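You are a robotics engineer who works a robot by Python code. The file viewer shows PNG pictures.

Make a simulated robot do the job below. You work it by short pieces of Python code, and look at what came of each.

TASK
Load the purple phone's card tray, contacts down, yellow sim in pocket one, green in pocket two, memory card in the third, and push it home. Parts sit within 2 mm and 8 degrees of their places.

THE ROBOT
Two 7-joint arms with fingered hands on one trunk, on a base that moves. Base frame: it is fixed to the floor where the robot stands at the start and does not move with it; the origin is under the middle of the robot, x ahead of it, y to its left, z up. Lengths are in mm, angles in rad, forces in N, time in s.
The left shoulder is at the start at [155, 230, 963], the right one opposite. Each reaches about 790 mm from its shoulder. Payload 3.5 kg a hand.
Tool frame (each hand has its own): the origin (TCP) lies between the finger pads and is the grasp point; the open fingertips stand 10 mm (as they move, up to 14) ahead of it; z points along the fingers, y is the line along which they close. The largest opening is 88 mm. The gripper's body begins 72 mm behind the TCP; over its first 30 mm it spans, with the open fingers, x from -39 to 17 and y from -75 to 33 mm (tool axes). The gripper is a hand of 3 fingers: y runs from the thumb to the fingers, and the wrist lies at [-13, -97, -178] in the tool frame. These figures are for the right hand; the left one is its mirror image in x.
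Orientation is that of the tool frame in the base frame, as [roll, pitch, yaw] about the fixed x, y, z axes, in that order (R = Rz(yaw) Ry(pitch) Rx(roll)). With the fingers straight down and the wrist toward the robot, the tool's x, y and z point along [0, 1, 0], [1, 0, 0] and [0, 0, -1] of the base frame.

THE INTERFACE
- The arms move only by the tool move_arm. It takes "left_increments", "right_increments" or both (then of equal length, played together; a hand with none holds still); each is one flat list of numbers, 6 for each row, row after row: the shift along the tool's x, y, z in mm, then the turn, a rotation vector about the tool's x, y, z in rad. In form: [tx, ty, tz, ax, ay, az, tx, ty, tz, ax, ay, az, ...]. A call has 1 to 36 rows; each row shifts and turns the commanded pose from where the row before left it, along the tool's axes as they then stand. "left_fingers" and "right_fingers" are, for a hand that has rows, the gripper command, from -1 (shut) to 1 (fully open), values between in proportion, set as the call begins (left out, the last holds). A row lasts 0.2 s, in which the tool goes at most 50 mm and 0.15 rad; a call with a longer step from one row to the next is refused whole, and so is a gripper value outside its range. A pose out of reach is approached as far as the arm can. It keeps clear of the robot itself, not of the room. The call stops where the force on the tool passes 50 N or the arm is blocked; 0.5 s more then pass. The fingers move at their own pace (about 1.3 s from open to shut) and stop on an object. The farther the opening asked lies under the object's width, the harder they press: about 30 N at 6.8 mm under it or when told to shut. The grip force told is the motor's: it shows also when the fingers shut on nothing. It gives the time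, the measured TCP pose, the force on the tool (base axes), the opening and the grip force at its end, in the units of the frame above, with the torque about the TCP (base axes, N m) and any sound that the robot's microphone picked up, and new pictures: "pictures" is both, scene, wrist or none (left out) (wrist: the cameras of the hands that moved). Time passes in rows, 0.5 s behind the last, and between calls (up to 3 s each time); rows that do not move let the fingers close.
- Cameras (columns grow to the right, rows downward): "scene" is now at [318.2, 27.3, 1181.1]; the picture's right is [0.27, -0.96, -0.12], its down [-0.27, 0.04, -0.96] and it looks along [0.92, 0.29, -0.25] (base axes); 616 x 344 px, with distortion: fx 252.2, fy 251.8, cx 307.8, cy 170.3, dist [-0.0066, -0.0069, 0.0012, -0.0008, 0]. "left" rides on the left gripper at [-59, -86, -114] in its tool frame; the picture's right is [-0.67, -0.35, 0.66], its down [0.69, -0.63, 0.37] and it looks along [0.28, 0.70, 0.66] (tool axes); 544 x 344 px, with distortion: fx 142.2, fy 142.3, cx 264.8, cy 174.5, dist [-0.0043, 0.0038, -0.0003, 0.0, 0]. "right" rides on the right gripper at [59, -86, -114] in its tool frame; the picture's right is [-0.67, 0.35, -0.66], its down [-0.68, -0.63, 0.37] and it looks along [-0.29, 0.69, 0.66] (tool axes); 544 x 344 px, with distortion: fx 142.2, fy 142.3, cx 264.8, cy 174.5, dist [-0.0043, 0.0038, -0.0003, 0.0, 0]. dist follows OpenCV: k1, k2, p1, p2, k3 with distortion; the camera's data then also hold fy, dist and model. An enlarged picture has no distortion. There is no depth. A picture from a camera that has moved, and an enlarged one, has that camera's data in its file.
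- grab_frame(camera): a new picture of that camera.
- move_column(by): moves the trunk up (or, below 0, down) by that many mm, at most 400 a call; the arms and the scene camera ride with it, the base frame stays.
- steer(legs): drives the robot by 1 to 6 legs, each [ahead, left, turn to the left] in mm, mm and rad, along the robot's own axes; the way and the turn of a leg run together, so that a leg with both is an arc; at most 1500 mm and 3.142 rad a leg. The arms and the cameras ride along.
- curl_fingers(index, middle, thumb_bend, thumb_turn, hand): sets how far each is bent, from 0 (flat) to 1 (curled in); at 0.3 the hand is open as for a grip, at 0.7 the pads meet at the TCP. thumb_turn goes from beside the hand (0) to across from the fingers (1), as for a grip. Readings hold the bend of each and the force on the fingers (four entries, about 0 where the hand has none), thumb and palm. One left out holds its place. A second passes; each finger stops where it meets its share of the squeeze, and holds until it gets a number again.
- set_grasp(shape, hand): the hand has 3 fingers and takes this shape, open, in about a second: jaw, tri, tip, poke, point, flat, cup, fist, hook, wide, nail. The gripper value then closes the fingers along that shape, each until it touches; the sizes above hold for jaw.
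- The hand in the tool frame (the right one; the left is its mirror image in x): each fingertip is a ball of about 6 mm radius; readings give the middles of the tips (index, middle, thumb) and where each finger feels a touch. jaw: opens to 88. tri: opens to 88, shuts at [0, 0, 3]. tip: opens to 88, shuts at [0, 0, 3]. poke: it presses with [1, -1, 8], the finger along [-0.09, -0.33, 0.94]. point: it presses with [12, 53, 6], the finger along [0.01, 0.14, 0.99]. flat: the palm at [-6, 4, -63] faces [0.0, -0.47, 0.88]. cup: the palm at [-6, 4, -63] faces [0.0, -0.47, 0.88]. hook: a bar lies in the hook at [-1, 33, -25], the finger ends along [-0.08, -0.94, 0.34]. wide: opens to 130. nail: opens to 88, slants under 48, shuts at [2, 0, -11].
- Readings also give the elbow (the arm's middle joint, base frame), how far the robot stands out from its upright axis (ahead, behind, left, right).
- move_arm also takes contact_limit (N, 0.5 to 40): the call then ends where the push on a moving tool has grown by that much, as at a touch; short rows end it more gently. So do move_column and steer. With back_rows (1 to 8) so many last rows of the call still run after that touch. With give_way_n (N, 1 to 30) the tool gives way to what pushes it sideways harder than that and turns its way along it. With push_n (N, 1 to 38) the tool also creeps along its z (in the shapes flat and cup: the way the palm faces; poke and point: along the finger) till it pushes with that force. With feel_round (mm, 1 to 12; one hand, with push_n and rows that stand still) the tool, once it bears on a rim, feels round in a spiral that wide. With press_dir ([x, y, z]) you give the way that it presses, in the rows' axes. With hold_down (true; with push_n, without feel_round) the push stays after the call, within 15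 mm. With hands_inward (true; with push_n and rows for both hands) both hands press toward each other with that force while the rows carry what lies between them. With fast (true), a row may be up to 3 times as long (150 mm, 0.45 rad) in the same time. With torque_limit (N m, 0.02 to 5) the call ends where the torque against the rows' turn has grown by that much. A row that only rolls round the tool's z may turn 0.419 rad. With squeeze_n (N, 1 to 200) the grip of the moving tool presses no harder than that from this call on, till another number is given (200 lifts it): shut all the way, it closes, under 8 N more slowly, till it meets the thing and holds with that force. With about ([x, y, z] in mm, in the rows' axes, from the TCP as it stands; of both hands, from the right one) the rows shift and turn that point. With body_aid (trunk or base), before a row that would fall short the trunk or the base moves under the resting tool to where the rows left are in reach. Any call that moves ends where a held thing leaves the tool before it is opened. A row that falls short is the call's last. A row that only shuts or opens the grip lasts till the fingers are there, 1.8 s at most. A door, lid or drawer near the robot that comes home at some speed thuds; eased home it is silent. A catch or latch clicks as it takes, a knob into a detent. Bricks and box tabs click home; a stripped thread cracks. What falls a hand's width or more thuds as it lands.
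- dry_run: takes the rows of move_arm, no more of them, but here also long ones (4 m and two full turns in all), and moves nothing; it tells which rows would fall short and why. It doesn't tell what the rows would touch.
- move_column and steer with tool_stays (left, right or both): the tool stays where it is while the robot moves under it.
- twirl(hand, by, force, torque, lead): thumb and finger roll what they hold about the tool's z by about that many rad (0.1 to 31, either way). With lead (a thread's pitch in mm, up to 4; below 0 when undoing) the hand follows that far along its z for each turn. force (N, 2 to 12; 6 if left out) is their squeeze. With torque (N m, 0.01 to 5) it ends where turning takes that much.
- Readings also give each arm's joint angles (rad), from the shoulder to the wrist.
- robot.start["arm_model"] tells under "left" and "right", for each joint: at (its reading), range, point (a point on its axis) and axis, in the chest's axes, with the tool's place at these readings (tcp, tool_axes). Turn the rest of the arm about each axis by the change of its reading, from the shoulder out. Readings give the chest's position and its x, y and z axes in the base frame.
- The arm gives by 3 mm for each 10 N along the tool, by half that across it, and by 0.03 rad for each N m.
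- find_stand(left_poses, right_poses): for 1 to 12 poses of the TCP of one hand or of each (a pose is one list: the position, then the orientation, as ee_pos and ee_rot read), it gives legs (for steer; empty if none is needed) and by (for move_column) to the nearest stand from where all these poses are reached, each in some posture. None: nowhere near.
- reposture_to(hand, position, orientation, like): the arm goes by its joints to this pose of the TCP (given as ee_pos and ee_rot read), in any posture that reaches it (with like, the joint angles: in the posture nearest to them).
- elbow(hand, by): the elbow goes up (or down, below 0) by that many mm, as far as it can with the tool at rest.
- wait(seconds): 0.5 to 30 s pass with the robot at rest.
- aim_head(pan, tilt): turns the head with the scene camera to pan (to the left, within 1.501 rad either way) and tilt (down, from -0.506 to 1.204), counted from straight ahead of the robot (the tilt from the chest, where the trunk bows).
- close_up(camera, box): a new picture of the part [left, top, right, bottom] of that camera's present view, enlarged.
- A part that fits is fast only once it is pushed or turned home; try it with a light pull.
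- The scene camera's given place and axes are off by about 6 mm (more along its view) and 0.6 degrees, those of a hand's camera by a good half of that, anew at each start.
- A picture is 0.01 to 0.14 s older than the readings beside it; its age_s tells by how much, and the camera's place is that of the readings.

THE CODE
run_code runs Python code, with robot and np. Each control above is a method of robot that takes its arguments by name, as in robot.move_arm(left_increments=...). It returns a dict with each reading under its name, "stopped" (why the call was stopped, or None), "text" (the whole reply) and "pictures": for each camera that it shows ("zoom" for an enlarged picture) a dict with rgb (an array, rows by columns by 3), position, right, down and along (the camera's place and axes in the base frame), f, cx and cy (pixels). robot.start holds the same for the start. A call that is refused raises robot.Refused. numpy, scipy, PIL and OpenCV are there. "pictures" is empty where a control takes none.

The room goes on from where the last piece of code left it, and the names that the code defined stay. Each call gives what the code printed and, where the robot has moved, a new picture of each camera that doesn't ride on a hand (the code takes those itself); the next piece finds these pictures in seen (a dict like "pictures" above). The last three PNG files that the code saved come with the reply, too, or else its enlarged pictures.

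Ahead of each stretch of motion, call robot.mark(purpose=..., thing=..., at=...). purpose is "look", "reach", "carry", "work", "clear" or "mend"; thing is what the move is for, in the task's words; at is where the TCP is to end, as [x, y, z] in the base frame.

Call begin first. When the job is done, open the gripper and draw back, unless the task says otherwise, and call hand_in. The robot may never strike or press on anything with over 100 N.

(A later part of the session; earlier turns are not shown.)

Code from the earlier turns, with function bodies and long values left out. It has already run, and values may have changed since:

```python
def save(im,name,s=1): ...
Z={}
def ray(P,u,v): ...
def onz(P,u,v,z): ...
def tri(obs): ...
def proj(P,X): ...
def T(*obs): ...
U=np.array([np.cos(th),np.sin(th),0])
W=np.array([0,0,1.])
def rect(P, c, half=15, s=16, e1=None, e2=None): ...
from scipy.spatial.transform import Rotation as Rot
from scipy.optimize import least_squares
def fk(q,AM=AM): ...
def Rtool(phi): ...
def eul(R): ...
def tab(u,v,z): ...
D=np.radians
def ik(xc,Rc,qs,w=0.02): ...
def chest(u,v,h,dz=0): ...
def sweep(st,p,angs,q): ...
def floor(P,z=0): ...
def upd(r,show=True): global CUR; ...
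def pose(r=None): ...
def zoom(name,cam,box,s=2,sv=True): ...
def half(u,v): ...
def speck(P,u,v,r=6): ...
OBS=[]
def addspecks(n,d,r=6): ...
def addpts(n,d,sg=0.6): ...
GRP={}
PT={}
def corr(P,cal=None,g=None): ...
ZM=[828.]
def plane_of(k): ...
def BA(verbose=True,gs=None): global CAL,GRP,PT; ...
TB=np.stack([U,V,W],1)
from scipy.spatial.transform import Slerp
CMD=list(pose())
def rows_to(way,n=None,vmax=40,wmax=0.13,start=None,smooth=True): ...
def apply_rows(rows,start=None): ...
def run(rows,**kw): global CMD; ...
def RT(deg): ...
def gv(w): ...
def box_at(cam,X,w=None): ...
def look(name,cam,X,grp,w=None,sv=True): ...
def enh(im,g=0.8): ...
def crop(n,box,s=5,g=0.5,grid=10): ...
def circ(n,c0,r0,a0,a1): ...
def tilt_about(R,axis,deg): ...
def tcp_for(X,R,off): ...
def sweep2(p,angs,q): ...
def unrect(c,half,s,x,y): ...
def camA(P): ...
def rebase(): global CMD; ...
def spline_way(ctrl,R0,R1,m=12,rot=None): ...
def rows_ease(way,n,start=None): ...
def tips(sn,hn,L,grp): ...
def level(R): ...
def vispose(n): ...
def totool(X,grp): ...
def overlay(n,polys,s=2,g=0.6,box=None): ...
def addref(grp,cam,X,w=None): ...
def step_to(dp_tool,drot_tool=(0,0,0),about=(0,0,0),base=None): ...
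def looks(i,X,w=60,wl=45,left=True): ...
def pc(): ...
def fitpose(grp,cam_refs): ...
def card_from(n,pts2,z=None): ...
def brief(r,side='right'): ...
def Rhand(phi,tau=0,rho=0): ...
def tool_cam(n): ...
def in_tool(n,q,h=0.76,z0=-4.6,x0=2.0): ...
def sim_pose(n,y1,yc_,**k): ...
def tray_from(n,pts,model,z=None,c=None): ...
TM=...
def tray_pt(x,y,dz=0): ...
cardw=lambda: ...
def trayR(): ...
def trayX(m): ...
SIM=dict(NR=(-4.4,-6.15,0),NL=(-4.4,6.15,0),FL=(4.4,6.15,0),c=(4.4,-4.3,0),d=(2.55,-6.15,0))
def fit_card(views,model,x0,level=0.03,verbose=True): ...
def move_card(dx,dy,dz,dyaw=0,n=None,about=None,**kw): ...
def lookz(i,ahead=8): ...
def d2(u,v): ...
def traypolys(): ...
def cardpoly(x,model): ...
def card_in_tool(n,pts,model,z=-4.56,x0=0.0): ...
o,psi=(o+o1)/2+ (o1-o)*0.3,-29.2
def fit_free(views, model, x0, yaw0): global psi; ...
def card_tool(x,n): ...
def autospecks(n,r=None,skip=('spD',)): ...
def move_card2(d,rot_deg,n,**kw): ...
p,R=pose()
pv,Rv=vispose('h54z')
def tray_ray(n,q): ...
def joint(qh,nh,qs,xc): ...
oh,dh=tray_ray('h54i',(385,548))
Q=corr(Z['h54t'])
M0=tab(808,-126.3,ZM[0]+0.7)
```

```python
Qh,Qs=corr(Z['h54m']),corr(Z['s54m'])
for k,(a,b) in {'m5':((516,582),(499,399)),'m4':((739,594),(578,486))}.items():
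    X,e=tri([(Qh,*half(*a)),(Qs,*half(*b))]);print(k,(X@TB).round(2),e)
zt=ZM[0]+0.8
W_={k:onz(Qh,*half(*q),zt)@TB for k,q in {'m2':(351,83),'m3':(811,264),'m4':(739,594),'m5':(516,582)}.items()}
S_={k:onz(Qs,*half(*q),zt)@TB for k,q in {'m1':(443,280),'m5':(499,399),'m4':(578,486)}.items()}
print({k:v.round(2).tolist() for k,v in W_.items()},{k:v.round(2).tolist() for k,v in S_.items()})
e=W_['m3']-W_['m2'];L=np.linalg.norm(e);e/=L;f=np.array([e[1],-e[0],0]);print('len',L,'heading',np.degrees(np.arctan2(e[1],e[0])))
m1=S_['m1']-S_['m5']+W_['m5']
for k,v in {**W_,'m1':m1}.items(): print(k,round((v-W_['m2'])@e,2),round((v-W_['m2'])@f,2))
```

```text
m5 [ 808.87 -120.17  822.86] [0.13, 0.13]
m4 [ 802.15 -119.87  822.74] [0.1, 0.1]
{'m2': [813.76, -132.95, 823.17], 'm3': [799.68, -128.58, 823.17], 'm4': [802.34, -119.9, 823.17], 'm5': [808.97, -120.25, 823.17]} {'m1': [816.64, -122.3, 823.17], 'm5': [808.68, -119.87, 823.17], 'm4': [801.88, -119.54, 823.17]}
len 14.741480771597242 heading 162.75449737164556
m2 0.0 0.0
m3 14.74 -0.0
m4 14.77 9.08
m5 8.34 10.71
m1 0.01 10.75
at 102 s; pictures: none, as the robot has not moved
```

```python
MEM={'NL':(-7.5,5.5,0),'FL':(7.5,5.5,0),'FR':(7.5,-3.8,0),'c':(1.0,-5.5,0),'NR':(-7.5,-5.5,0)}
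M0=tab(808.3,-125.6,ZM[0]);R1=Rhand(-104,0.4,8.65)
exm=TB@np.array([np.cos(D(-17.25)),np.sin(D(-17.25)),0]);tm=np.cross(W,exm)
pM=M0+exm*2.0+tm*0.8;pM[2]=818.0;print('target',(pM@TB).round(2))
end=pM+W*8-U*1.5
rebase();p0,R0=CMD
ctrl=[p0,p0+W*14,tab(789,-140,834),tab(800,-126,833),end+W*5-U*1.5,end]
way=spline_way(ctrl,R0,R1,m=16,rot=lambda t:Slerp([0,1],Rot.from_matrix([R0,R1]))(np.clip((t-0.1)/0.7,0,1)).as_matrix())
def blockdist(X):
    a=X@TB;d=np.maximum(0,np.maximum(np.array([821.9,-128.8,800])-a,a-np.array([851.9,-118.2,839.1])));return np.linalg.norm(d,axis=-1)
hp=np.array([[12,-22,-11],[12,-38,-11],[12,-30,-18],[8.6,-13,-12],[8.6,-20,-12],[10,11,-10],[10,25,-13]],float)
print([round(float(blockdist(p+hp@R.T).min()),1) for p,R in way])
rows=rows_ease(way,9)
robot.mark(purpose='reach',thing='memory card',at=[float(a) for a in pM])
r=run(rows)
look('h55','right',M0,'R55',w=60,sv=False);look('s55','scene',M0,'S55',w=60,sv=False)
save(enh(Z['h55']['rgb'],0.7),'a.png',2);save(enh(Z['s55']['rgb'],0.7),'b.png',2)
```

```text
target [ 810.45 -125.43  818.  ]
[7.1, 6.8, 7.2, 7.6, 7.8, 9.4, 12.0, 10.7, 9.4, 9.2, 9.7, 9.5, 8.1, 6.7, 5.7, 5.1]
rows 9 max step 9.7 0.062
t 103.7 stopped None
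ee_pos [808.0, 125.4, 827.0]; ee_rot [3.138, -0.154, 0.064]; wrist_force [-0.4, -0.3, -0.1]; width 12.2; grip_force 0.0; finger forces [0.0, 0.1, 0.0, 0.0, 0.0, 0.0]; fingertips [[2.5, 12.3, -9.5], [-7.7, -2.7, -39.7], [1.9, -12.8, -11.8]]; bend [0.73, 0.93, 0.5, 1.0]; joint angles [2.391, 0.99, -1.789, 2.033, -2.286, 2.327, -0.93]
meas-cmd (tab) [-0.83  0.79  1.  ] rot mrad [ 2.6 -3.8  0.8] TCP tab [ 808.12 -124.64  827.  ]
at 104 s; pictures: scene, a.png, b.png
```

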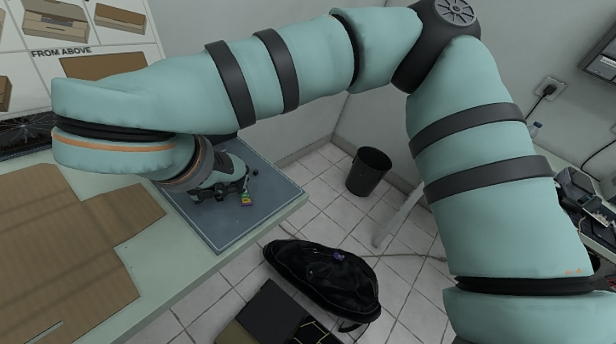

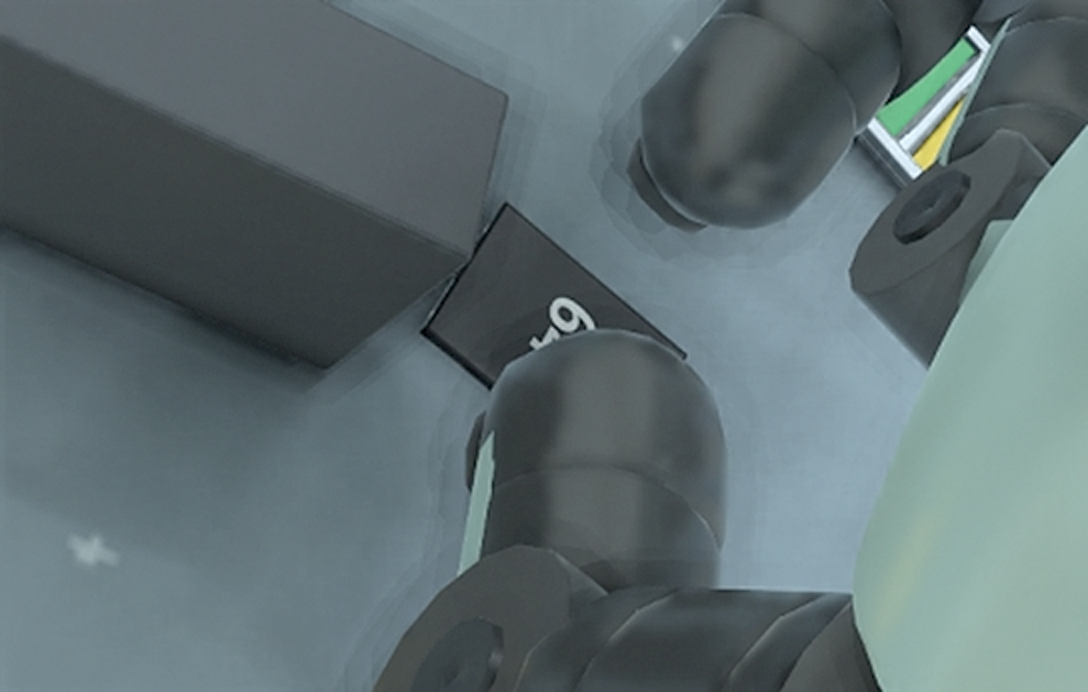

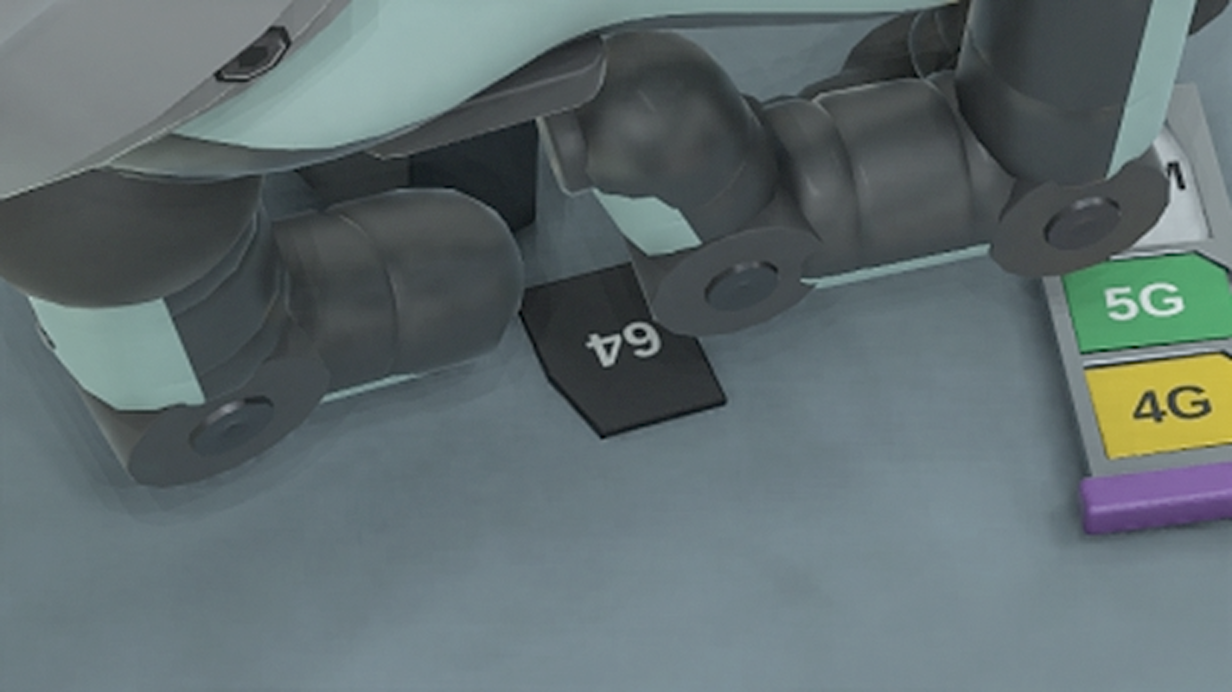

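```python
addpts('h54m',{'m2':(351,83),'m3':(811,264),'m4':(739,594),'m5':(516,582)});addpts('s54m',{'m1':(443,280),'m5':(499,399),'m4':(578,486)})
addpts('h55',{'m2':(507,204),'m3':(687,355),'m1':(424,329),'bNR':(508,96),'bNL':(469,257)});addpts('s55',{'m5':(549,375),'m4':(604,433),'m3':(726,400)})
autospecks('h55');addref('R55','right',PT['spA'],w=60);addref('S55','scene',PT['spF'],w=50);addref('S55','scene',PT['spG'],w=50)
BA(False)
pv,Rv=vispose('h55');print('vis TCP',(pv@TB).round(2),'read',(pose()[0]@TB).round(2),'ZM',ZM)
for k in ['m1','m2','m3','m4','m5','bNL','bNR']: print(k,(PT[k]@TB).round(2))
M0=(PT['m1']+PT['m3'])/2;M0[2]=ZM[0]
pM=M0+exm*2.0+tm*0.8;pM[2]=ZM[0]-4.2
print('delta',((pM-pv)@TB).round(2))
print('card in tool at target',((M0-pM)@Rv).round(2),'block dist',blockdist(pM+hp@Rv.T).round(1))
```

```text
h55 []
ref220 [('spA', 4.9, -1.7)]
ref221 [('spF', 0.9, 1.3)]
ref222 [('spG', 0.7, 0.8)]
vis TCP [ 808.2  -124.15  826.55] read [ 808.12 -124.64  827.  ] ZM [np.float64(822.3051521844784)]
m1 [ 816.85 -122.51  822.99]
m2 [ 813.53 -132.8   823.03]
m3 [ 799.37 -128.47  822.94]
m4 [ 801.99 -119.77  822.9 ]
m5 [ 808.73 -120.06  823.08]
bNL [ 821.95 -117.82  839.11]
bNR [ 821.88 -128.27  838.97]
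delta [ 2.06 -1.16 -8.45]
card in tool at target [-1.38  0.7  -4.46] block dist [11.8 27.4 19.9  4.4 10.8 11.  24.7]
at 104 s; pictures: 583_zoom.png, 585_zoom.png, 587_zoom.png
```

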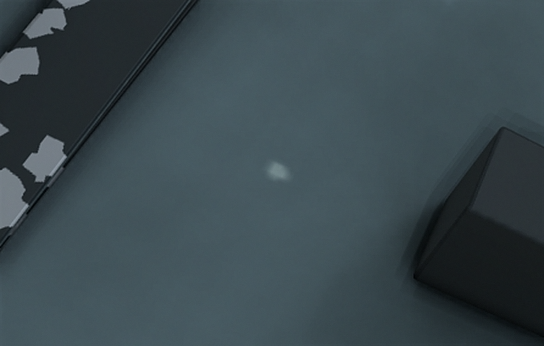

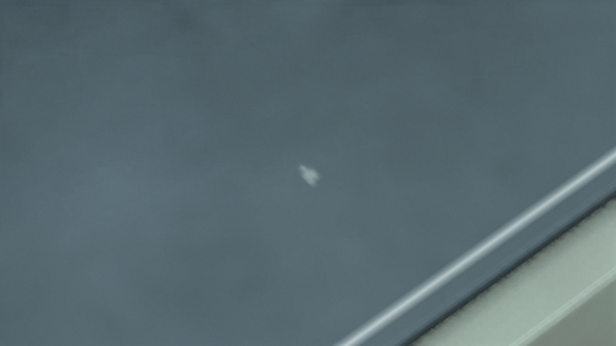

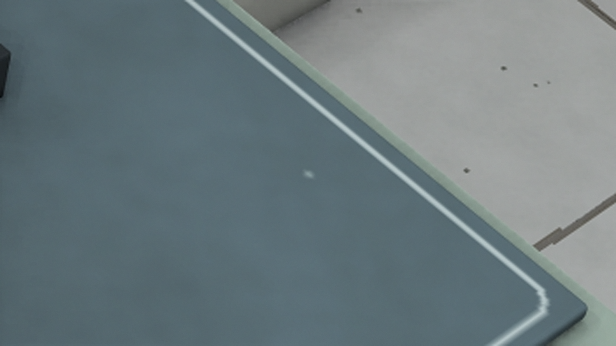

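```python
rebase();p,R=CMD
d=pM+exm*0.4-pv;d[2]=0
way=[(p+d*0.85-W*2,R),(p+d-W*4,R),(p+d-W*6.3,R)]
r=run(rows_to(way,n=4))
look('h56','right',M0,'R56',w=50,sv=False);look('s56','scene',M0,'S56',w=60,sv=False)
save(enh(Z['h56']['rgb'],0.6),'a.png',2);save(enh(Z['s56']['rgb'],0.6),'b.png',2)
```

```text
t 104.6 stopped None
ee_pos [811.8, 125.5, 819.8]; ee_rot [3.138, -0.154, 0.062]; wrist_force [0.0, 0.4, 0.1]; width 12.2; grip_force 0.1; finger forces [0.1, 0.0, 0.0, 0.0, 0.0, 0.0]; fingertips [[2.5, 12.3, -9.5], [-7.7, -2.7, -39.7], [1.9, -12.8, -11.8]]; bend [0.73, 0.93, 0.5, 1.0]; joint angles [2.375, 0.986, -1.794, 2.025, -2.293, 2.314, -0.925]
meas-cmd (tab) [ 1.21  0.23 -0.9 ] rot mrad [ 0.  0. -2.] TCP tab [ 811.77 -125.69  819.8 ]
at 105 s; pictures: scene, a.png, b.png
```

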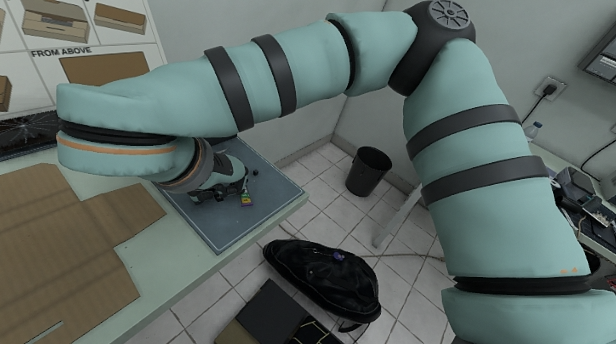

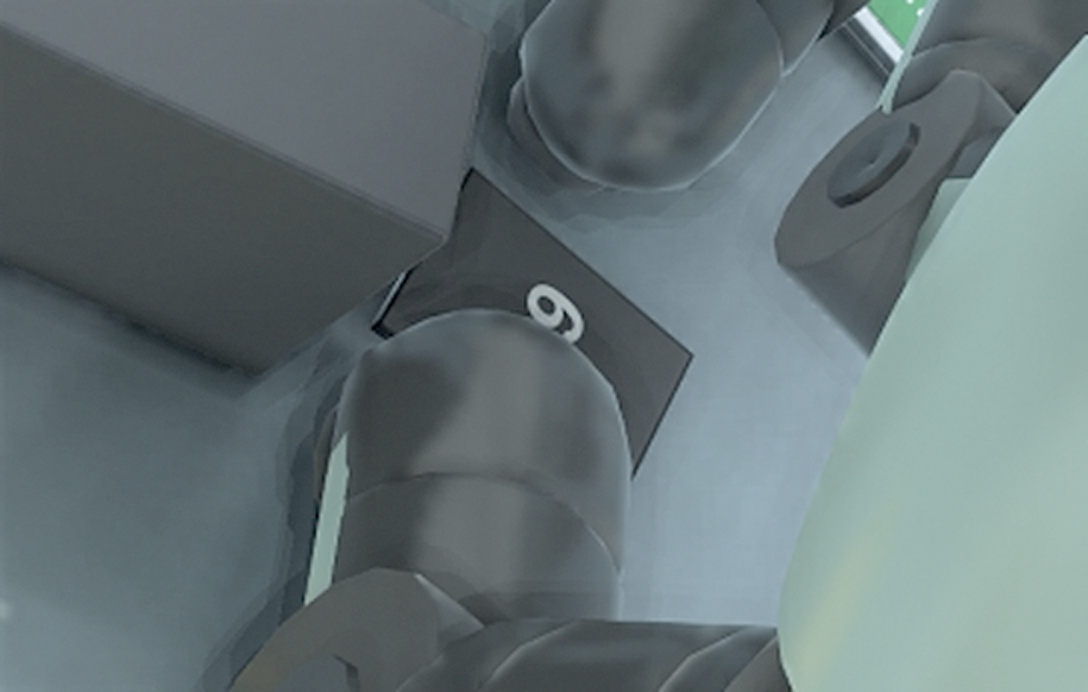

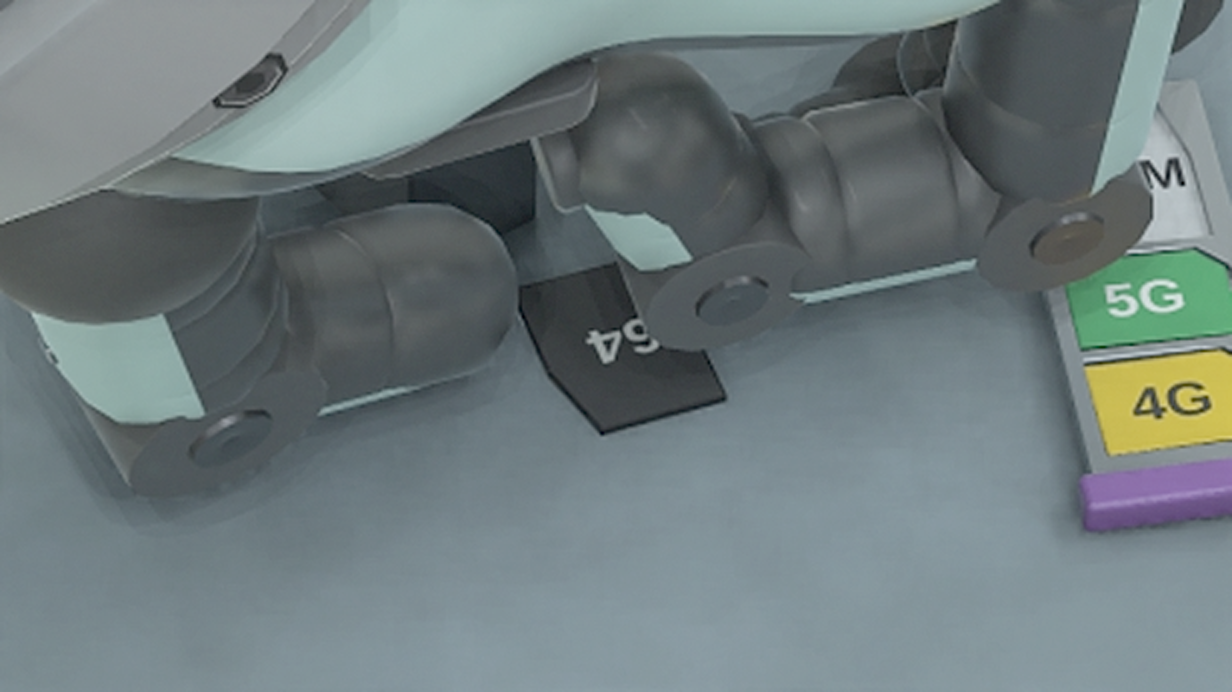

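```python
addpts('h56',{'m2':(473,168),'m3':(693,355),'m1':(377,324),'bNR':(487,38),'bNL':(445,238)})
addref('R56','right',PT['spA'],w=60);addref('R56','right',PT['spB'],w=60)
BA(False)
pv,Rv=vispose('h56');print('vis TCP',(pv@TB).round(2),'read',(pose()[0]@TB).round(2),'ZM',ZM)
pq=pv.copy();pq[2]=ZM[0]-4.2
print('card in tool at mat',((M0-pq)@Rv).round(2),'block dist',blockdist(pq+hp@Rv.T).round(1))
for k in ['m1','m2','m3','m4','m5']: print(k,((PT[k]-pq)@Rv).round(2))
```

```text
ref225 [('spA', -3.3, -1.2)]
ref226 []
vis TCP [ 811.35 -126.03  820.33] read [ 811.77 -125.69  819.8 ] ZM [np.float64(822.3037648775248)]
card in tool at mat [-2.61  0.27 -4.65] block dist [11.1 26.6 19.1  3.3 10.  11.1 25. ]
m1 [ 5.16 -4.74 -4.16]
m2 [ 4.46  6.07 -4.27]
m3 [-10.17   5.28  -6.44]
m4 [-9.74 -3.8  -6.33]
m5 [-3.18 -5.14 -5.5 ]
at 105 s; pictures: 595_zoom.png, 597_zoom.png
```

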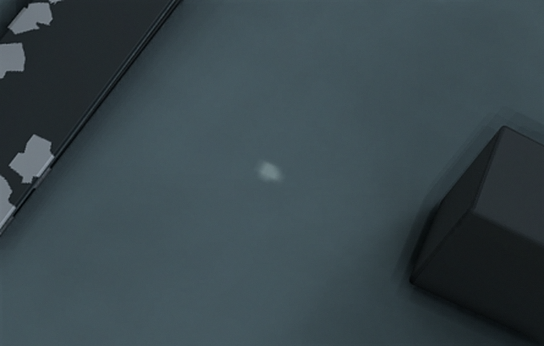

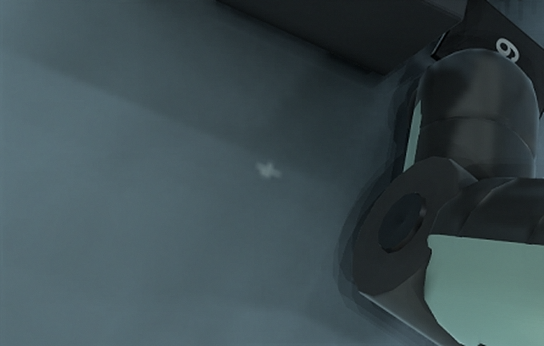

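```python
rebase();p,R=CMD
dn=[float(a) for a in R.T@(-W)]
r=run([0.]*30,push_n=3,press_dir=dn,squeeze_n=4.5)
F=r['right_finger forces']
if F[0]>0.5 and F[4]>0.5:
    rebase();r=run([0.]*18,right_fingers=gv(4.2),squeeze_n=4.5)
look('h57','right',M0,'R57',w=50,sv=False);look('s57','scene',M0,'S57',w=60,sv=False)
save(enh(Z['h57']['rgb'],0.6),'a.png',2);save(enh(Z['s57']['rgb'],0.6),'b.png',2)
```

```text
t 105.8 stopped None
ee_pos [810.3, 125.5, 818.1]; ee_rot [3.138, -0.154, 0.062]; wrist_force [-0.8, 0.5, 3.4]; mean force [-0.09, 0.36, 1.11]; width 12.5; grip_force 0.1; finger forces [1.1, 0.1, 0.0, 0.1, 1.7, 0.0]; fingertips [[2.5, 12.3, -9.5], [-7.7, -2.7, -39.7], [1.9, -12.8, -11.8]]; touch [[0.8, 11.6, -4.8], None, [-1.3, -7.8, -5.5]]; bend [0.73, 0.93, 0.5, 1.0]; joint angles [2.368, 0.984, -1.794, 2.025, -2.297, 2.309, -0.918]
meas-cmd (tab) [-1.43  0.45 -1.7 ] rot mrad [0. 0. 0.] TCP tab [ 810.34 -125.24  818.1 ]
t 107.0 stopped None
ee_pos [810.6, 125.3, 817.7]; ee_rot [3.138, -0.154, 0.062]; wrist_force [0.5, 0.0, 2.8]; mean force [-0.36, -0.31, 2.18]; width 8.6; grip_force 4.6; finger forces [4.0, 0.0, 0.1, 0.1, 3.2, 0.1]; fingertips [[3.5, 10.4, -11.0], [-7.4, -3.2, -46.1], [1.3, -9.7, -11.4]]; touch [[0.2, 6.1, -6.5], None, [-1.3, -6.0, -6.8]]; bend [0.74, 0.98, 0.5, 1.0]; joint angles [2.367, 0.984, -1.794, 2.025, -2.297, 2.309, -0.918]
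meas-cmd (tab) [ 0.23 -0.28 -0.4 ] rot mrad [0. 0. 0.] TCP tab [ 810.57 -125.52  817.7 ]
at 107 s; pictures: scene, a.png, b.png
```

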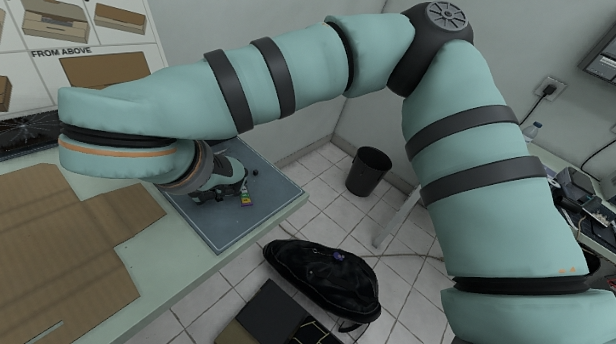

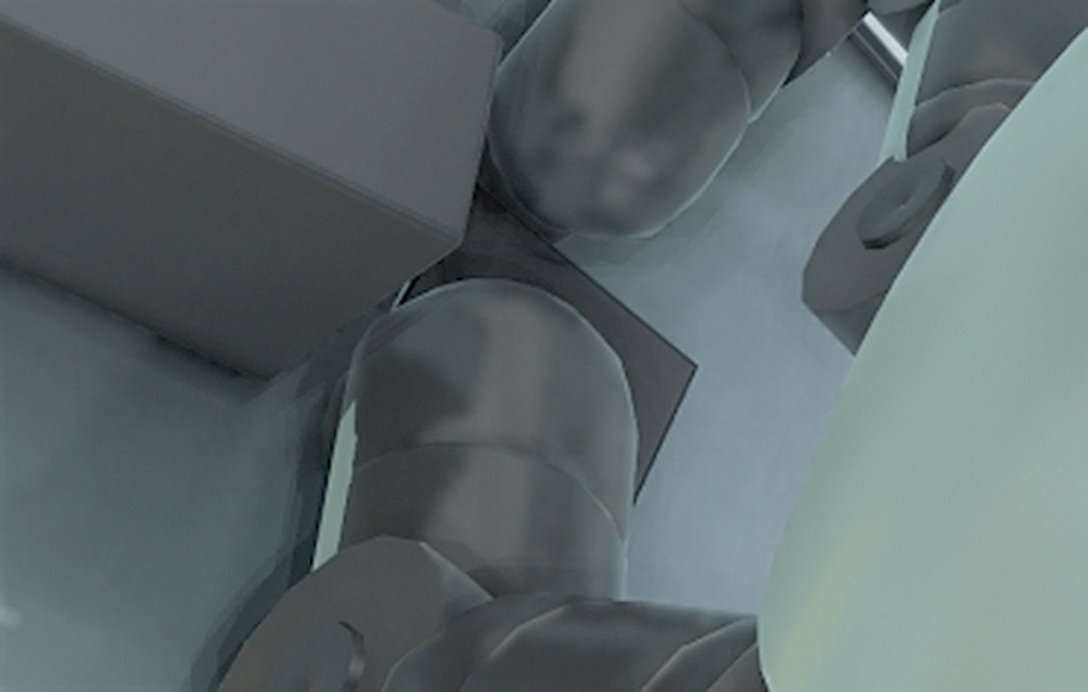

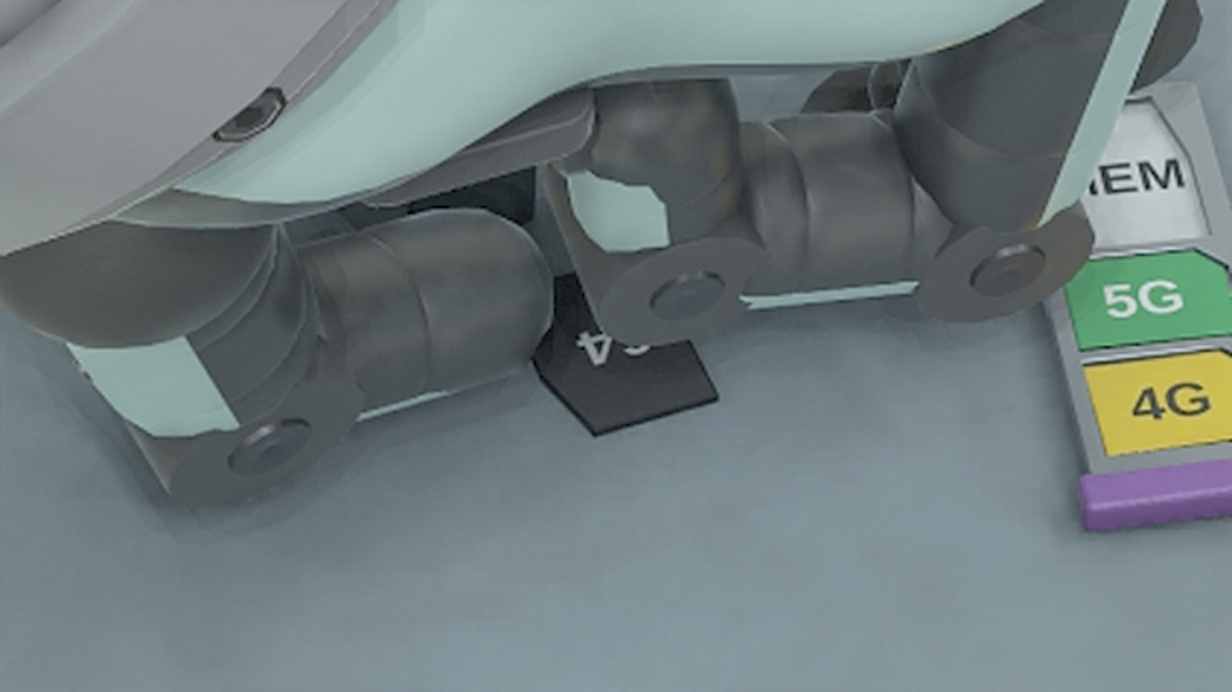

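```python
rebase();p,R=CMD
robot.mark(purpose='carry',thing='memory card',at=[float(a) for a in tray_pt(28,0,-3.5)])
rows=[]
for d in (1.5,2.5,4,5): rows+=[*map(float,R.T@(W*d-U*0.08*d)),0.,0.,0.]
r=run(rows,squeeze_n=3.3)
p,R=pose();C_=p+R@np.array([-2.5,-0.5,-4.8])
look('h58','right',C_,'R58',w=50,sv=False);look('s58','scene',C_,'S58',w=50,sv=False)
save(enh(Z['h58']['rgb'],0.6),'a.png',2);save(enh(Z['s58']['rgb'],0.6),'b.png',2)
```

```text
t 108.2 stopped None
ee_pos [809.8, 123.5, 829.4]; ee_rot [3.138, -0.154, 0.062]; wrist_force [-0.4, -0.2, -0.6]; width 7.2; grip_force 3.5; finger forces [2.0, 0.0, 0.0, 0.0, 2.0, 0.0]; fingertips [[2.9, 8.1, -11.6], [-7.4, -3.2, -46.1], [1.7, -10.2, -11.4]]; touch [[-0.8, 5.3, -6.0], None, [-1.6, -5.6, -4.5]]; bend [0.74, 0.98, 0.5, 1.0]; joint angles [2.402, 0.997, -1.796, 2.028, -2.281, 2.325, -0.942]
meas-cmd (tab) [-0.27 -1.47 -1.3 ] rot mrad [0. 0. 0.] TCP tab [ 809.26 -127.    829.4 ]
at 108 s; pictures: scene, a.png, b.png
```

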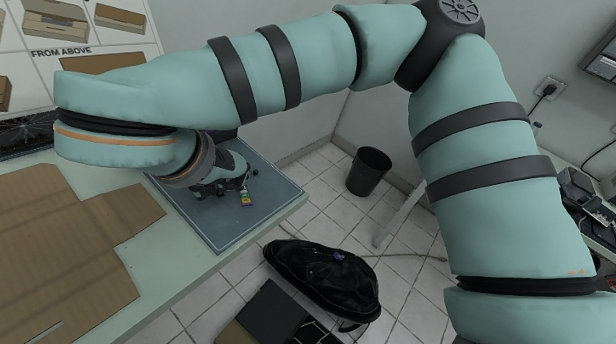

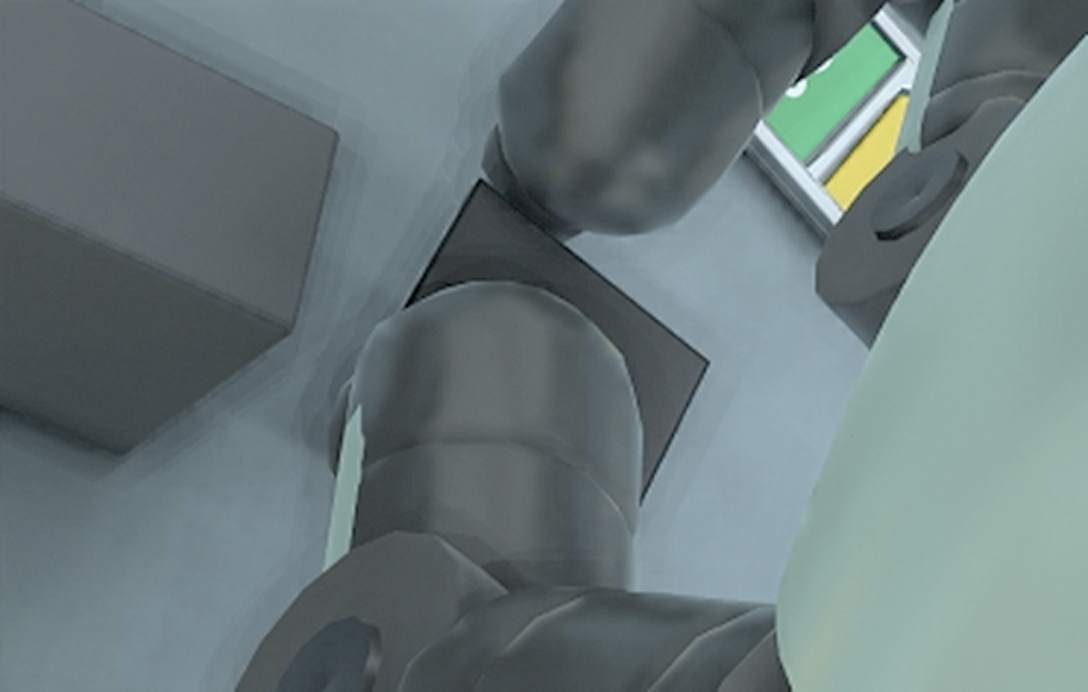

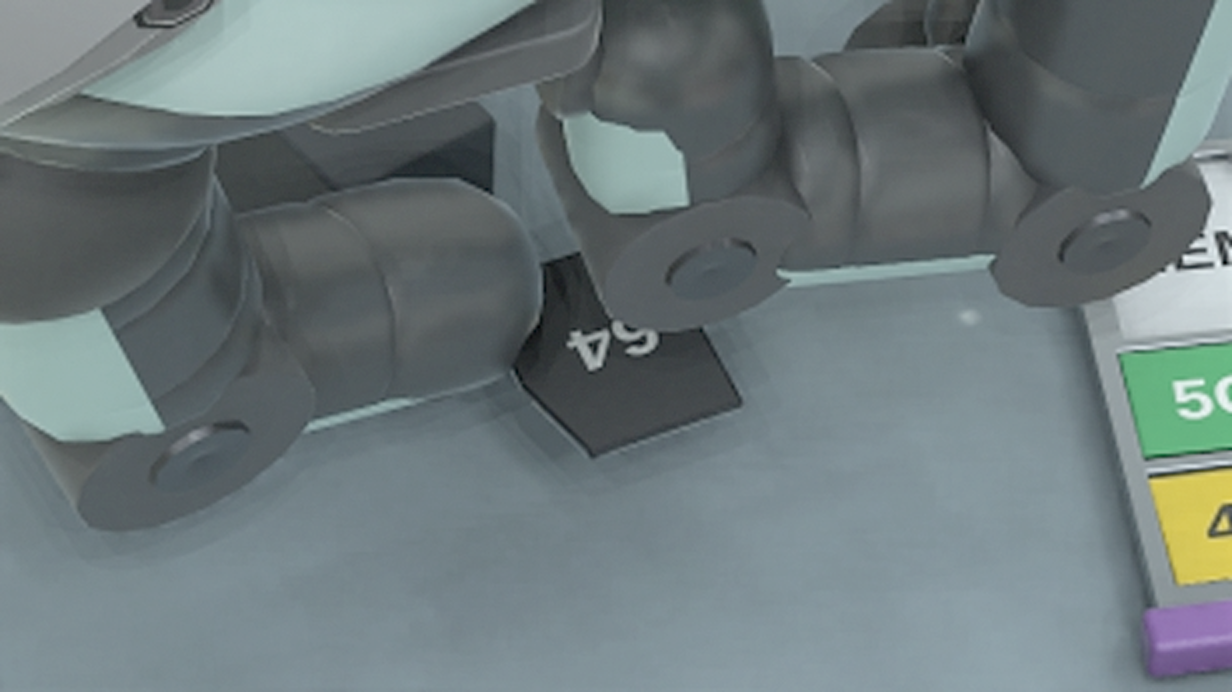

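```python
def fit_card2(views,model,x0,yaw0=0,level=0.2,verbose=True):
    """pose of a flat part's top in the tray frame; returns (centre, 3x3)"""
    grps=sorted({Z[n]['grp'] for n in views});TR=trayR();T0=tray_pt(0,0);Rz=Rot.from_euler('z',yaw0,degrees=True).as_matrix()
    G_=lambda x,g:x[6+6*grps.index(g):][:6]
    ref=[o_ for o_ in OBS if Z[o_[0]]['grp'] in grps and o_[1].startswith('sp')]
    def f(x,det=False):
        Rc=Rot.from_rotvec(x[3:6]).as_matrix()@Rz;C={n:corr(Z[n],None,G_(x,Z[n]['grp'])) for n in views};res=[];dd={}
        for n,(tp_,cp_) in views.items():
            for k,q in tp_.items(): e=proj(C[n],trayX(TM[k]) if k in TM else PT[k])-half(*q);res+=list(e/0.7);dd[n,k]=(2*e).round(1).tolist()
            for k,q in cp_.items():
                X=lambda kk:proj(C[n],T0+TR@(x[:3]+Rc@np.array(model[kk],float)))
                if isinstance(k,tuple):
                    a,b=X(k[0]),X(k[1]);t=(b-a)/np.linalg.norm(b-a);w=np.array(half(*q))-a;e=np.array([t[0]*w[1]-t[1]*w[0]])
                else: e=X(k)-half(*q)
                res+=list(e/0.5);dd[n,'card',k]=(2*e).round(1).tolist()
        if det: return dd
        for o_ in ref: res+=list((proj(corr(Z[o_[0]],None,G_(x,Z[o_[0]]['grp'])),PT[o_[1]])-o_[2:4])/1.5)
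        for i in range(len(grps)): res+=list(x[6+6*i:12+6*i]/np.array([1,1,1,.002,.002,.002]))
        res+=list(x[3:5]/level);return np.array(res)
    s=least_squares(f,np.r_[x0,np.zeros(3+6*len(grps))]);sd=np.sqrt(np.diag(np.linalg.inv(s.jac.T@s.jac)))
    for i,g in enumerate(grps): GRP[g]=s.x[6+6*i:12+6*i]
    print('card in tray',s.x[:3].round(2),'deg',np.degrees(s.x[3:6]).round(1),'sd',sd[:3].round(2),np.degrees(sd[3:6]).round(1))
    if verbose: print(f(s.x,True))
    return np.r_[s.x[:3],(Rot.from_rotvec(s.x[3:6])*Rot.from_matrix(Rz)).as_rotvec()]
autospecks('s58');addref('R58','right',PT['spA'],w=60);addref('R58','right',PT['spB'],w=60)
x=fit_card2({'h58':({'bNR':(338,135),'bNL':(293,328)},{'NL':(481,179),'FL':(709,363),('NL','NR'):(411,300),('FL','FR'):(641,503)}),'s58':({'b1FL':(1146,468),'b2FL':(1118,346)},{'FL':(742,401),'FR':(594,453),'c':(514,366),('NL','NR'):(560,258),('NL','FL'):(705,331)})},MEM,(C_-tray_pt(0,0))@trayR(),yaw0=195)
cT,RcT=card_tool(x,'h58');print(cT.round(2))
Rn=Rhand(psi+90,0.4,8.65);Rplace=trayR()@RcT.T
print('needed hand vs nominal (deg, tray axes)',np.degrees(Rot.from_matrix(Rplace@Rn.T).as_rotvec()@trayR()).round(1))
CARD=cT
phi1=psi-270+0.0
Rfin=Rhand(phi1,0.4,8.65)
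end=tcp_for(tray_pt(30.4,0,9),Rfin,CARD)
rebase();p0,R0=CMD
def rotf(t): return Rhand(-104+(phi1+104)*np.clip((t-0.08)/0.8,0,1),0.4,8.65)
ctrl=[p0,p0+W*20-U*3,p0+W*20+(end-p0)*0.3-U*6,end+W*26-U*4,end+W*22,end]
way=spline_way(ctrl,R0,Rfin,m=40,rot=rotf)
hp2=np.array([[12,-22,-5],[12,-38,-5],[-8,-22,-5],[-8,-38,-5],[8.6,-13,-5],[-4,-13,-5],[10,11,-5],[10,25,-6],[-4,25,-6],[10,47,-24],[-4,47,-24],[-14,-5,-20],[-14,31,-18],[-10,5,-5],[-10,-5,-5]],float)
print([round(float(blockdist(p+hp2@R.T).min()),1) for p,R in way])
rows=rows_ease(way,33)
print(robot.dry_run(right_increments=rows)['text'][:600])
print(CUR["right joints allow a turn about the tool's z of"])
```

```text
s58 []
ref231 [('spA', 2.3, 2.9)]
ref232 []
card in tray [17.04 38.56 10.67] deg [-0.  -0.5 -1.9] sd [0.06 0.09 0.12] [0.5 0.4 0.2]
{('h58', 'bNR'): [0.4, -1.3], ('h58', 'bNL'): [-0.9, 0.0], ('h58', 'card', 'NL'): [-1.1, -1.6], ('h58', 'card', 'FL'): [-0.9, 1.2], ('h58', 'card', ('NL', 'NR')): [-0.6], ('h58', 'card', ('FL', 'FR')): [2.5], ('s58', 'b1FL'): [0.5, 0.3], ('s58', 'b2FL'): [-1.7, 0.2], ('s58', 'card', 'FL'): [0.6, 1.7], ('s58', 'card', 'FR'): [-5.2, -7.5], ('s58', 'card', 'c'): [6.8, 9.9], ('s58', 'card', ('NL', 'NR')): [-4.7], ('s58', 'card', ('NL', 'FL')): [-0.4]}
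[-2.83 -0.18 -4.87]
needed hand vs nominal (deg, tray axes) [-0.1  1.6  2. ]
[3.0, 3.4, 4.6, 5.5, 6.7, 8.0, 9.2, 10.3, 11.5, 11.5, 11.0, 11.3, 11.6, 12.2, 12.7, 14.4, 16.7, 19.5, 22.7, 23.9, 25.2, 26.7, 28.3, 28.8, 29.1, 29.6, 30.1, 30.4, 27.9, 25.5, 23.5, 22.0, 20.4, 19.1, 18.5, 18.2, 17.9, 17.7, 15.5, 12.8]
rows 33 max step 2.7 0.147
every row is in reach
right fingertips at the last pose, as now bent (base frame): [[809.0, 95.0, 840.0], [821.0, 80.0, 873.0], [806.0, 76.0, 840.0]]
[4.189, -2.443]
at 108 s; pictures: scene, 612_zoom.png, 614_zoom.png
```

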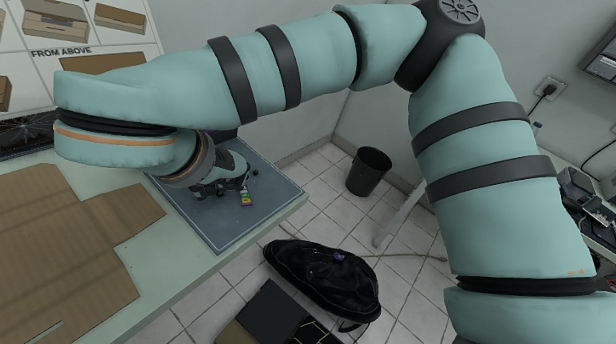

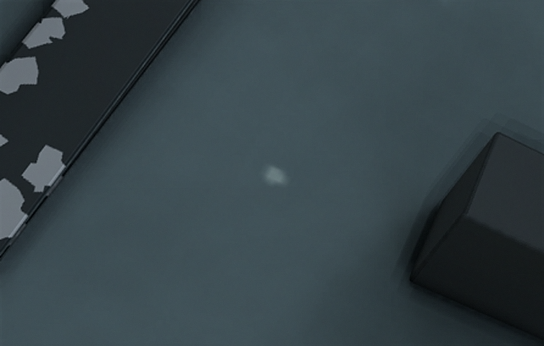

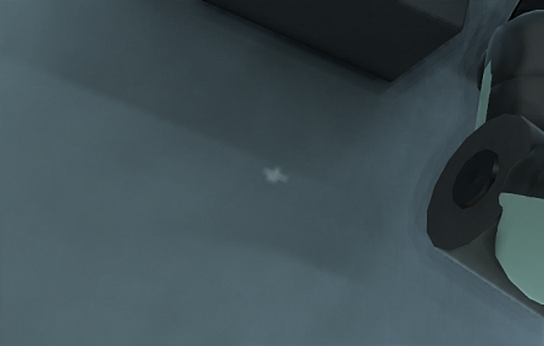

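```python
x=fit_card2({'h58':({'bNR':(338,135),'bNL':(293,328)},{'NL':(481,179),'FL':(709,363),('NL','NR'):(411,300),('FL','FR'):(641,503)}),'s58':({'b1FL':(1146,468),'b2FL':(1118,346)},{'FL':(742,401),'FR':(594,453),('c','FR'):(520,372),('NL','NR'):(560,258),('NL','FL'):(705,331)})},MEM,(C_-tray_pt(0,0))@trayR(),yaw0=195)
cT,RcT=card_tool(x,'h58');print(cT.round(2));Rplace=trayR()@RcT.T
print('needed hand vs nominal (deg, tray axes)',np.degrees(Rot.from_matrix(Rplace@Rn.T).as_rotvec()@trayR()).round(1))
Pw=zoom('s58wall','scene',[20,20,260,160],sv=False);Pw['grp']='S58'
save(enh(Pw['rgb'],0.8),'a.png',2)
Pw2=robot.grab_frame(camera='right')['pictures']['right'];save(enh(Pw2['rgb'],0.8),'b.png',2)
Pw3=robot.grab_frame(camera='left')['pictures']['left'];save(enh(Pw3['rgb'],0.8),'c.png',2)
```

```text
card in tray [17.01 38.63 10.47] deg [-2.9 -1.9 -1.3] sd [0.06 0.09 0.12] [0.6 0.4 0.2]
{('h58', 'bNR'): [0.6, -1.4], ('h58', 'bNL'): [-0.6, 0.3], ('h58', 'card', 'NL'): [-0.5, -1.1], ('h58', 'card', 'FL'): [-0.3, 1.2], ('h58', 'card', ('NL', 'NR')): [-0.6], ('h58', 'card', ('FL', 'FR')): [1.0], ('s58', 'b1FL'): [0.4, -0.2], ('s58', 'b2FL'): [-1.5, 0.5], ('s58', 'card', 'FL'): [3.2, 1.0], ('s58', 'card', 'FR'): [-0.9, -2.1], ('s58', 'card', ('c', 'FR')): [-4.0], ('s58', 'card', ('NL', 'NR')): [-1.1], ('s58', 'card', ('NL', 'FL')): [1.6]}
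[-2.79 -0.44 -4.91]
needed hand vs nominal (deg, tray axes) [-3.2  1.   1.4]
at 108 s; pictures: a.png, b.png, c.png
```

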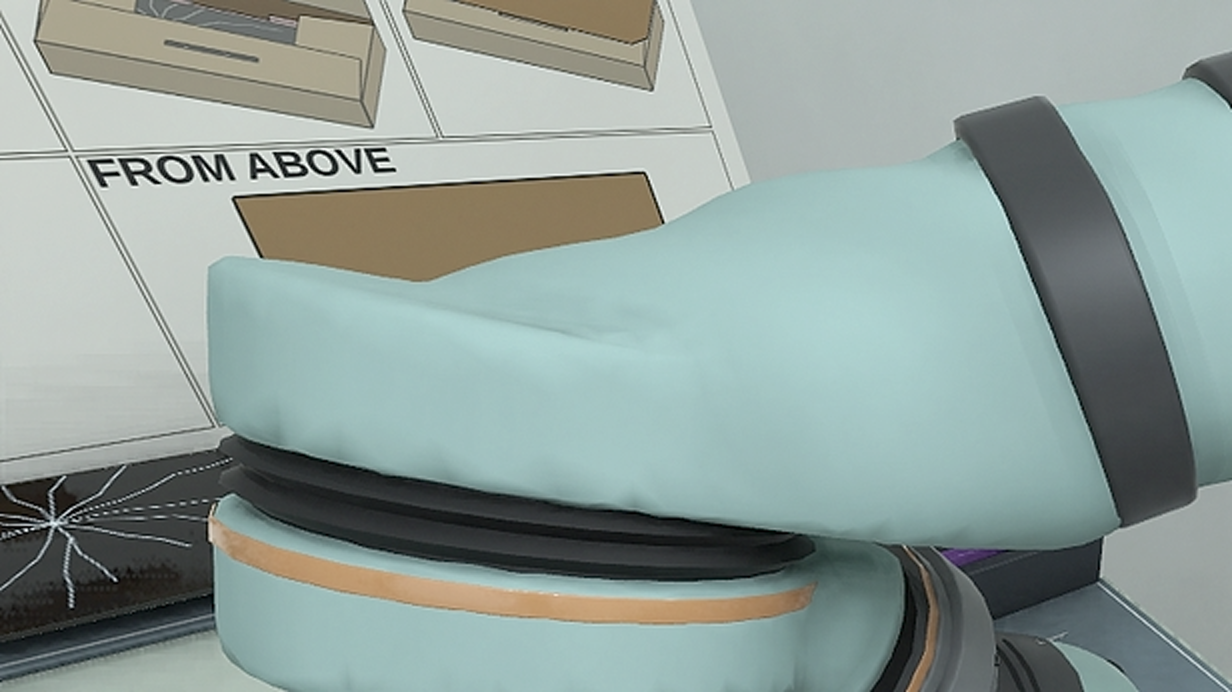

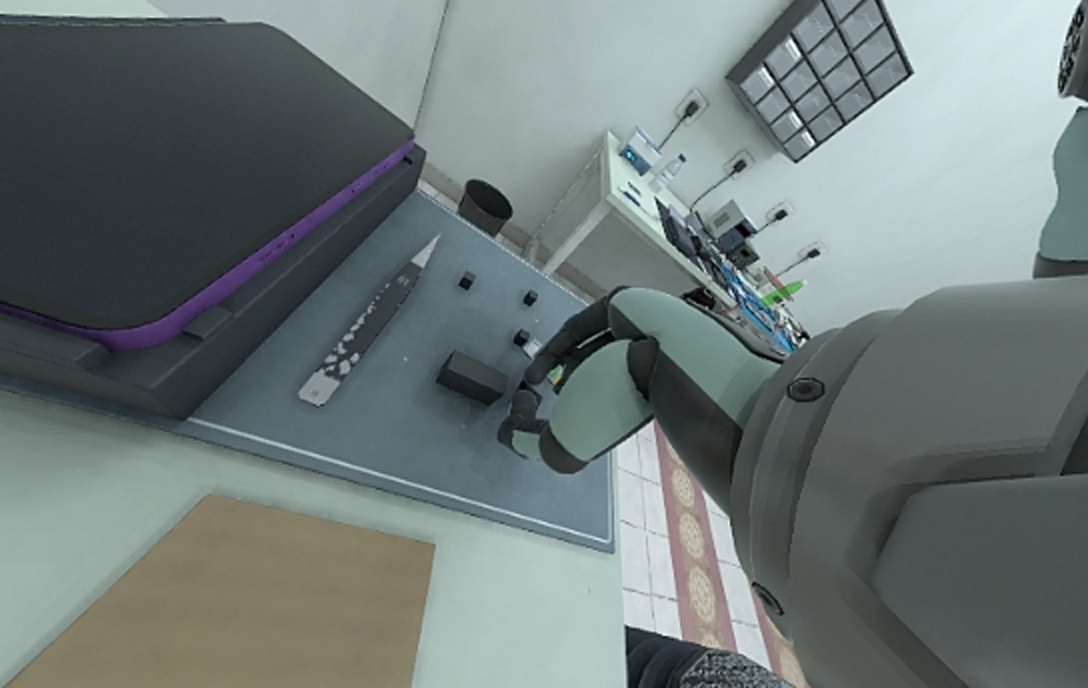

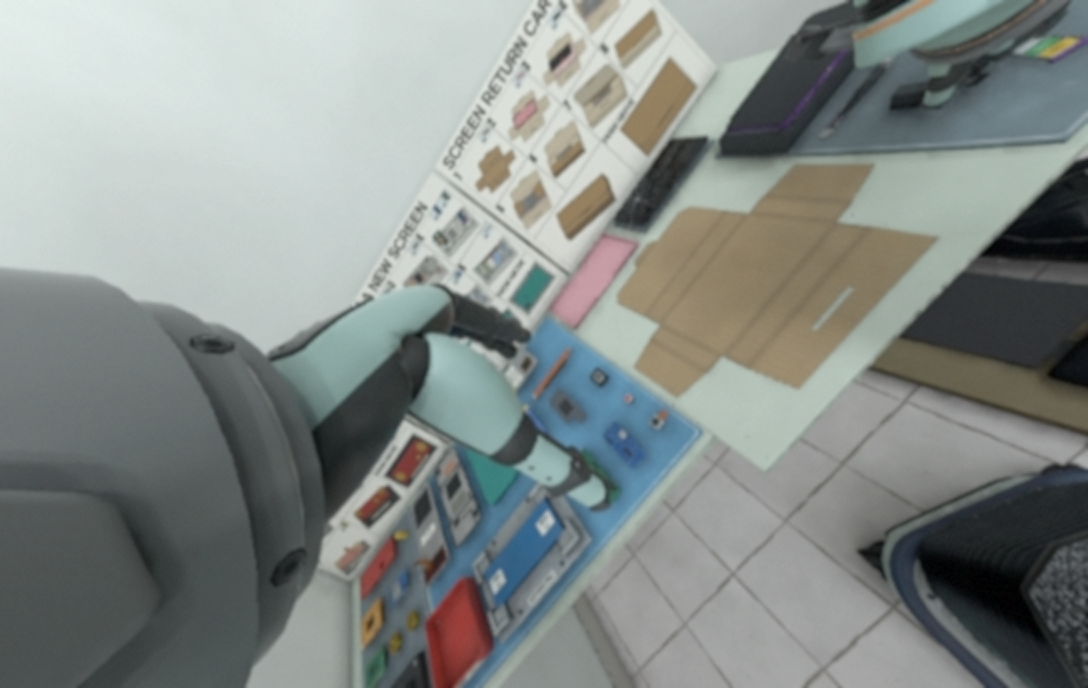

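```python
pb=onz(corr(Z['s58wall']),*half(215,428),819)@TB;print('poster foot',pb.round())
assert pb[0]>1020
CARD=cT
phi1=psi-270+1.3
Rfin=Rhand(phi1,0.4,8.65)
end=tcp_for(tray_pt(30.4,0,8),Rfin,CARD)
rebase();p0,R0=CMD
ctrl=[p0,p0+W*20-U*3,p0+W*20+(end-p0)*0.3-U*6,end+W*26-U*4,end+W*22,end]
way=spline_way(ctrl,R0,Rfin,m=40,rot=rotf)
rows=rows_ease(way,33)
robot.mark(purpose='carry',thing='memory card',at=[float(a) for a in end-W*7])
r=run(rows)
def lookm(i,ahead=0):
    look(f's{i}z','scene',cardw(),f'S{i}',w=50,sv=False);look(f'h{i}z','right',cardw()+trayR()[:,0]*ahead,f'R{i}',w=60,sv=False)
    save(enh(Z[f's{i}z']['rgb'],0.6),'a1.png',2);save(enh(Z[f'h{i}z']['rgb'],0.6),'a2.png',2)
lookm(59,-8)
```

```text
poster foot [1148.  -32.  819.]
rows 33 max step 2.7 0.146
t 115.1 stopped None
ee_pos [809.3, 85.1, 827.5]; ee_rot [3.132, -0.154, 2.967]; wrist_force [-0.2, -0.8, -0.5]; width 6.6; grip_force 2.3; finger forces [2.2, 0.0, 0.0, 0.1, 2.2, 0.0]; fingertips [[3.0, 8.7, -10.4], [-6.7, -3.0, -44.6], [1.7, -10.2, -11.4]]; touch [[-1.3, 4.6, -3.9], None, [-0.4, -6.0, -4.6]]; bend [0.74, 0.97, 0.5, 1.0]; joint angles [1.464, 1.548, -0.867, 1.93, -1.351, 1.353, 2.192]
meas-cmd (tab) [ 0.79 -0.22  0.06] rot mrad [3.6 1.5 3.9] TCP tab [ 797.18 -163.45  827.5 ]
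at 115 s; pictures: scene, a1.png, a2.png
```

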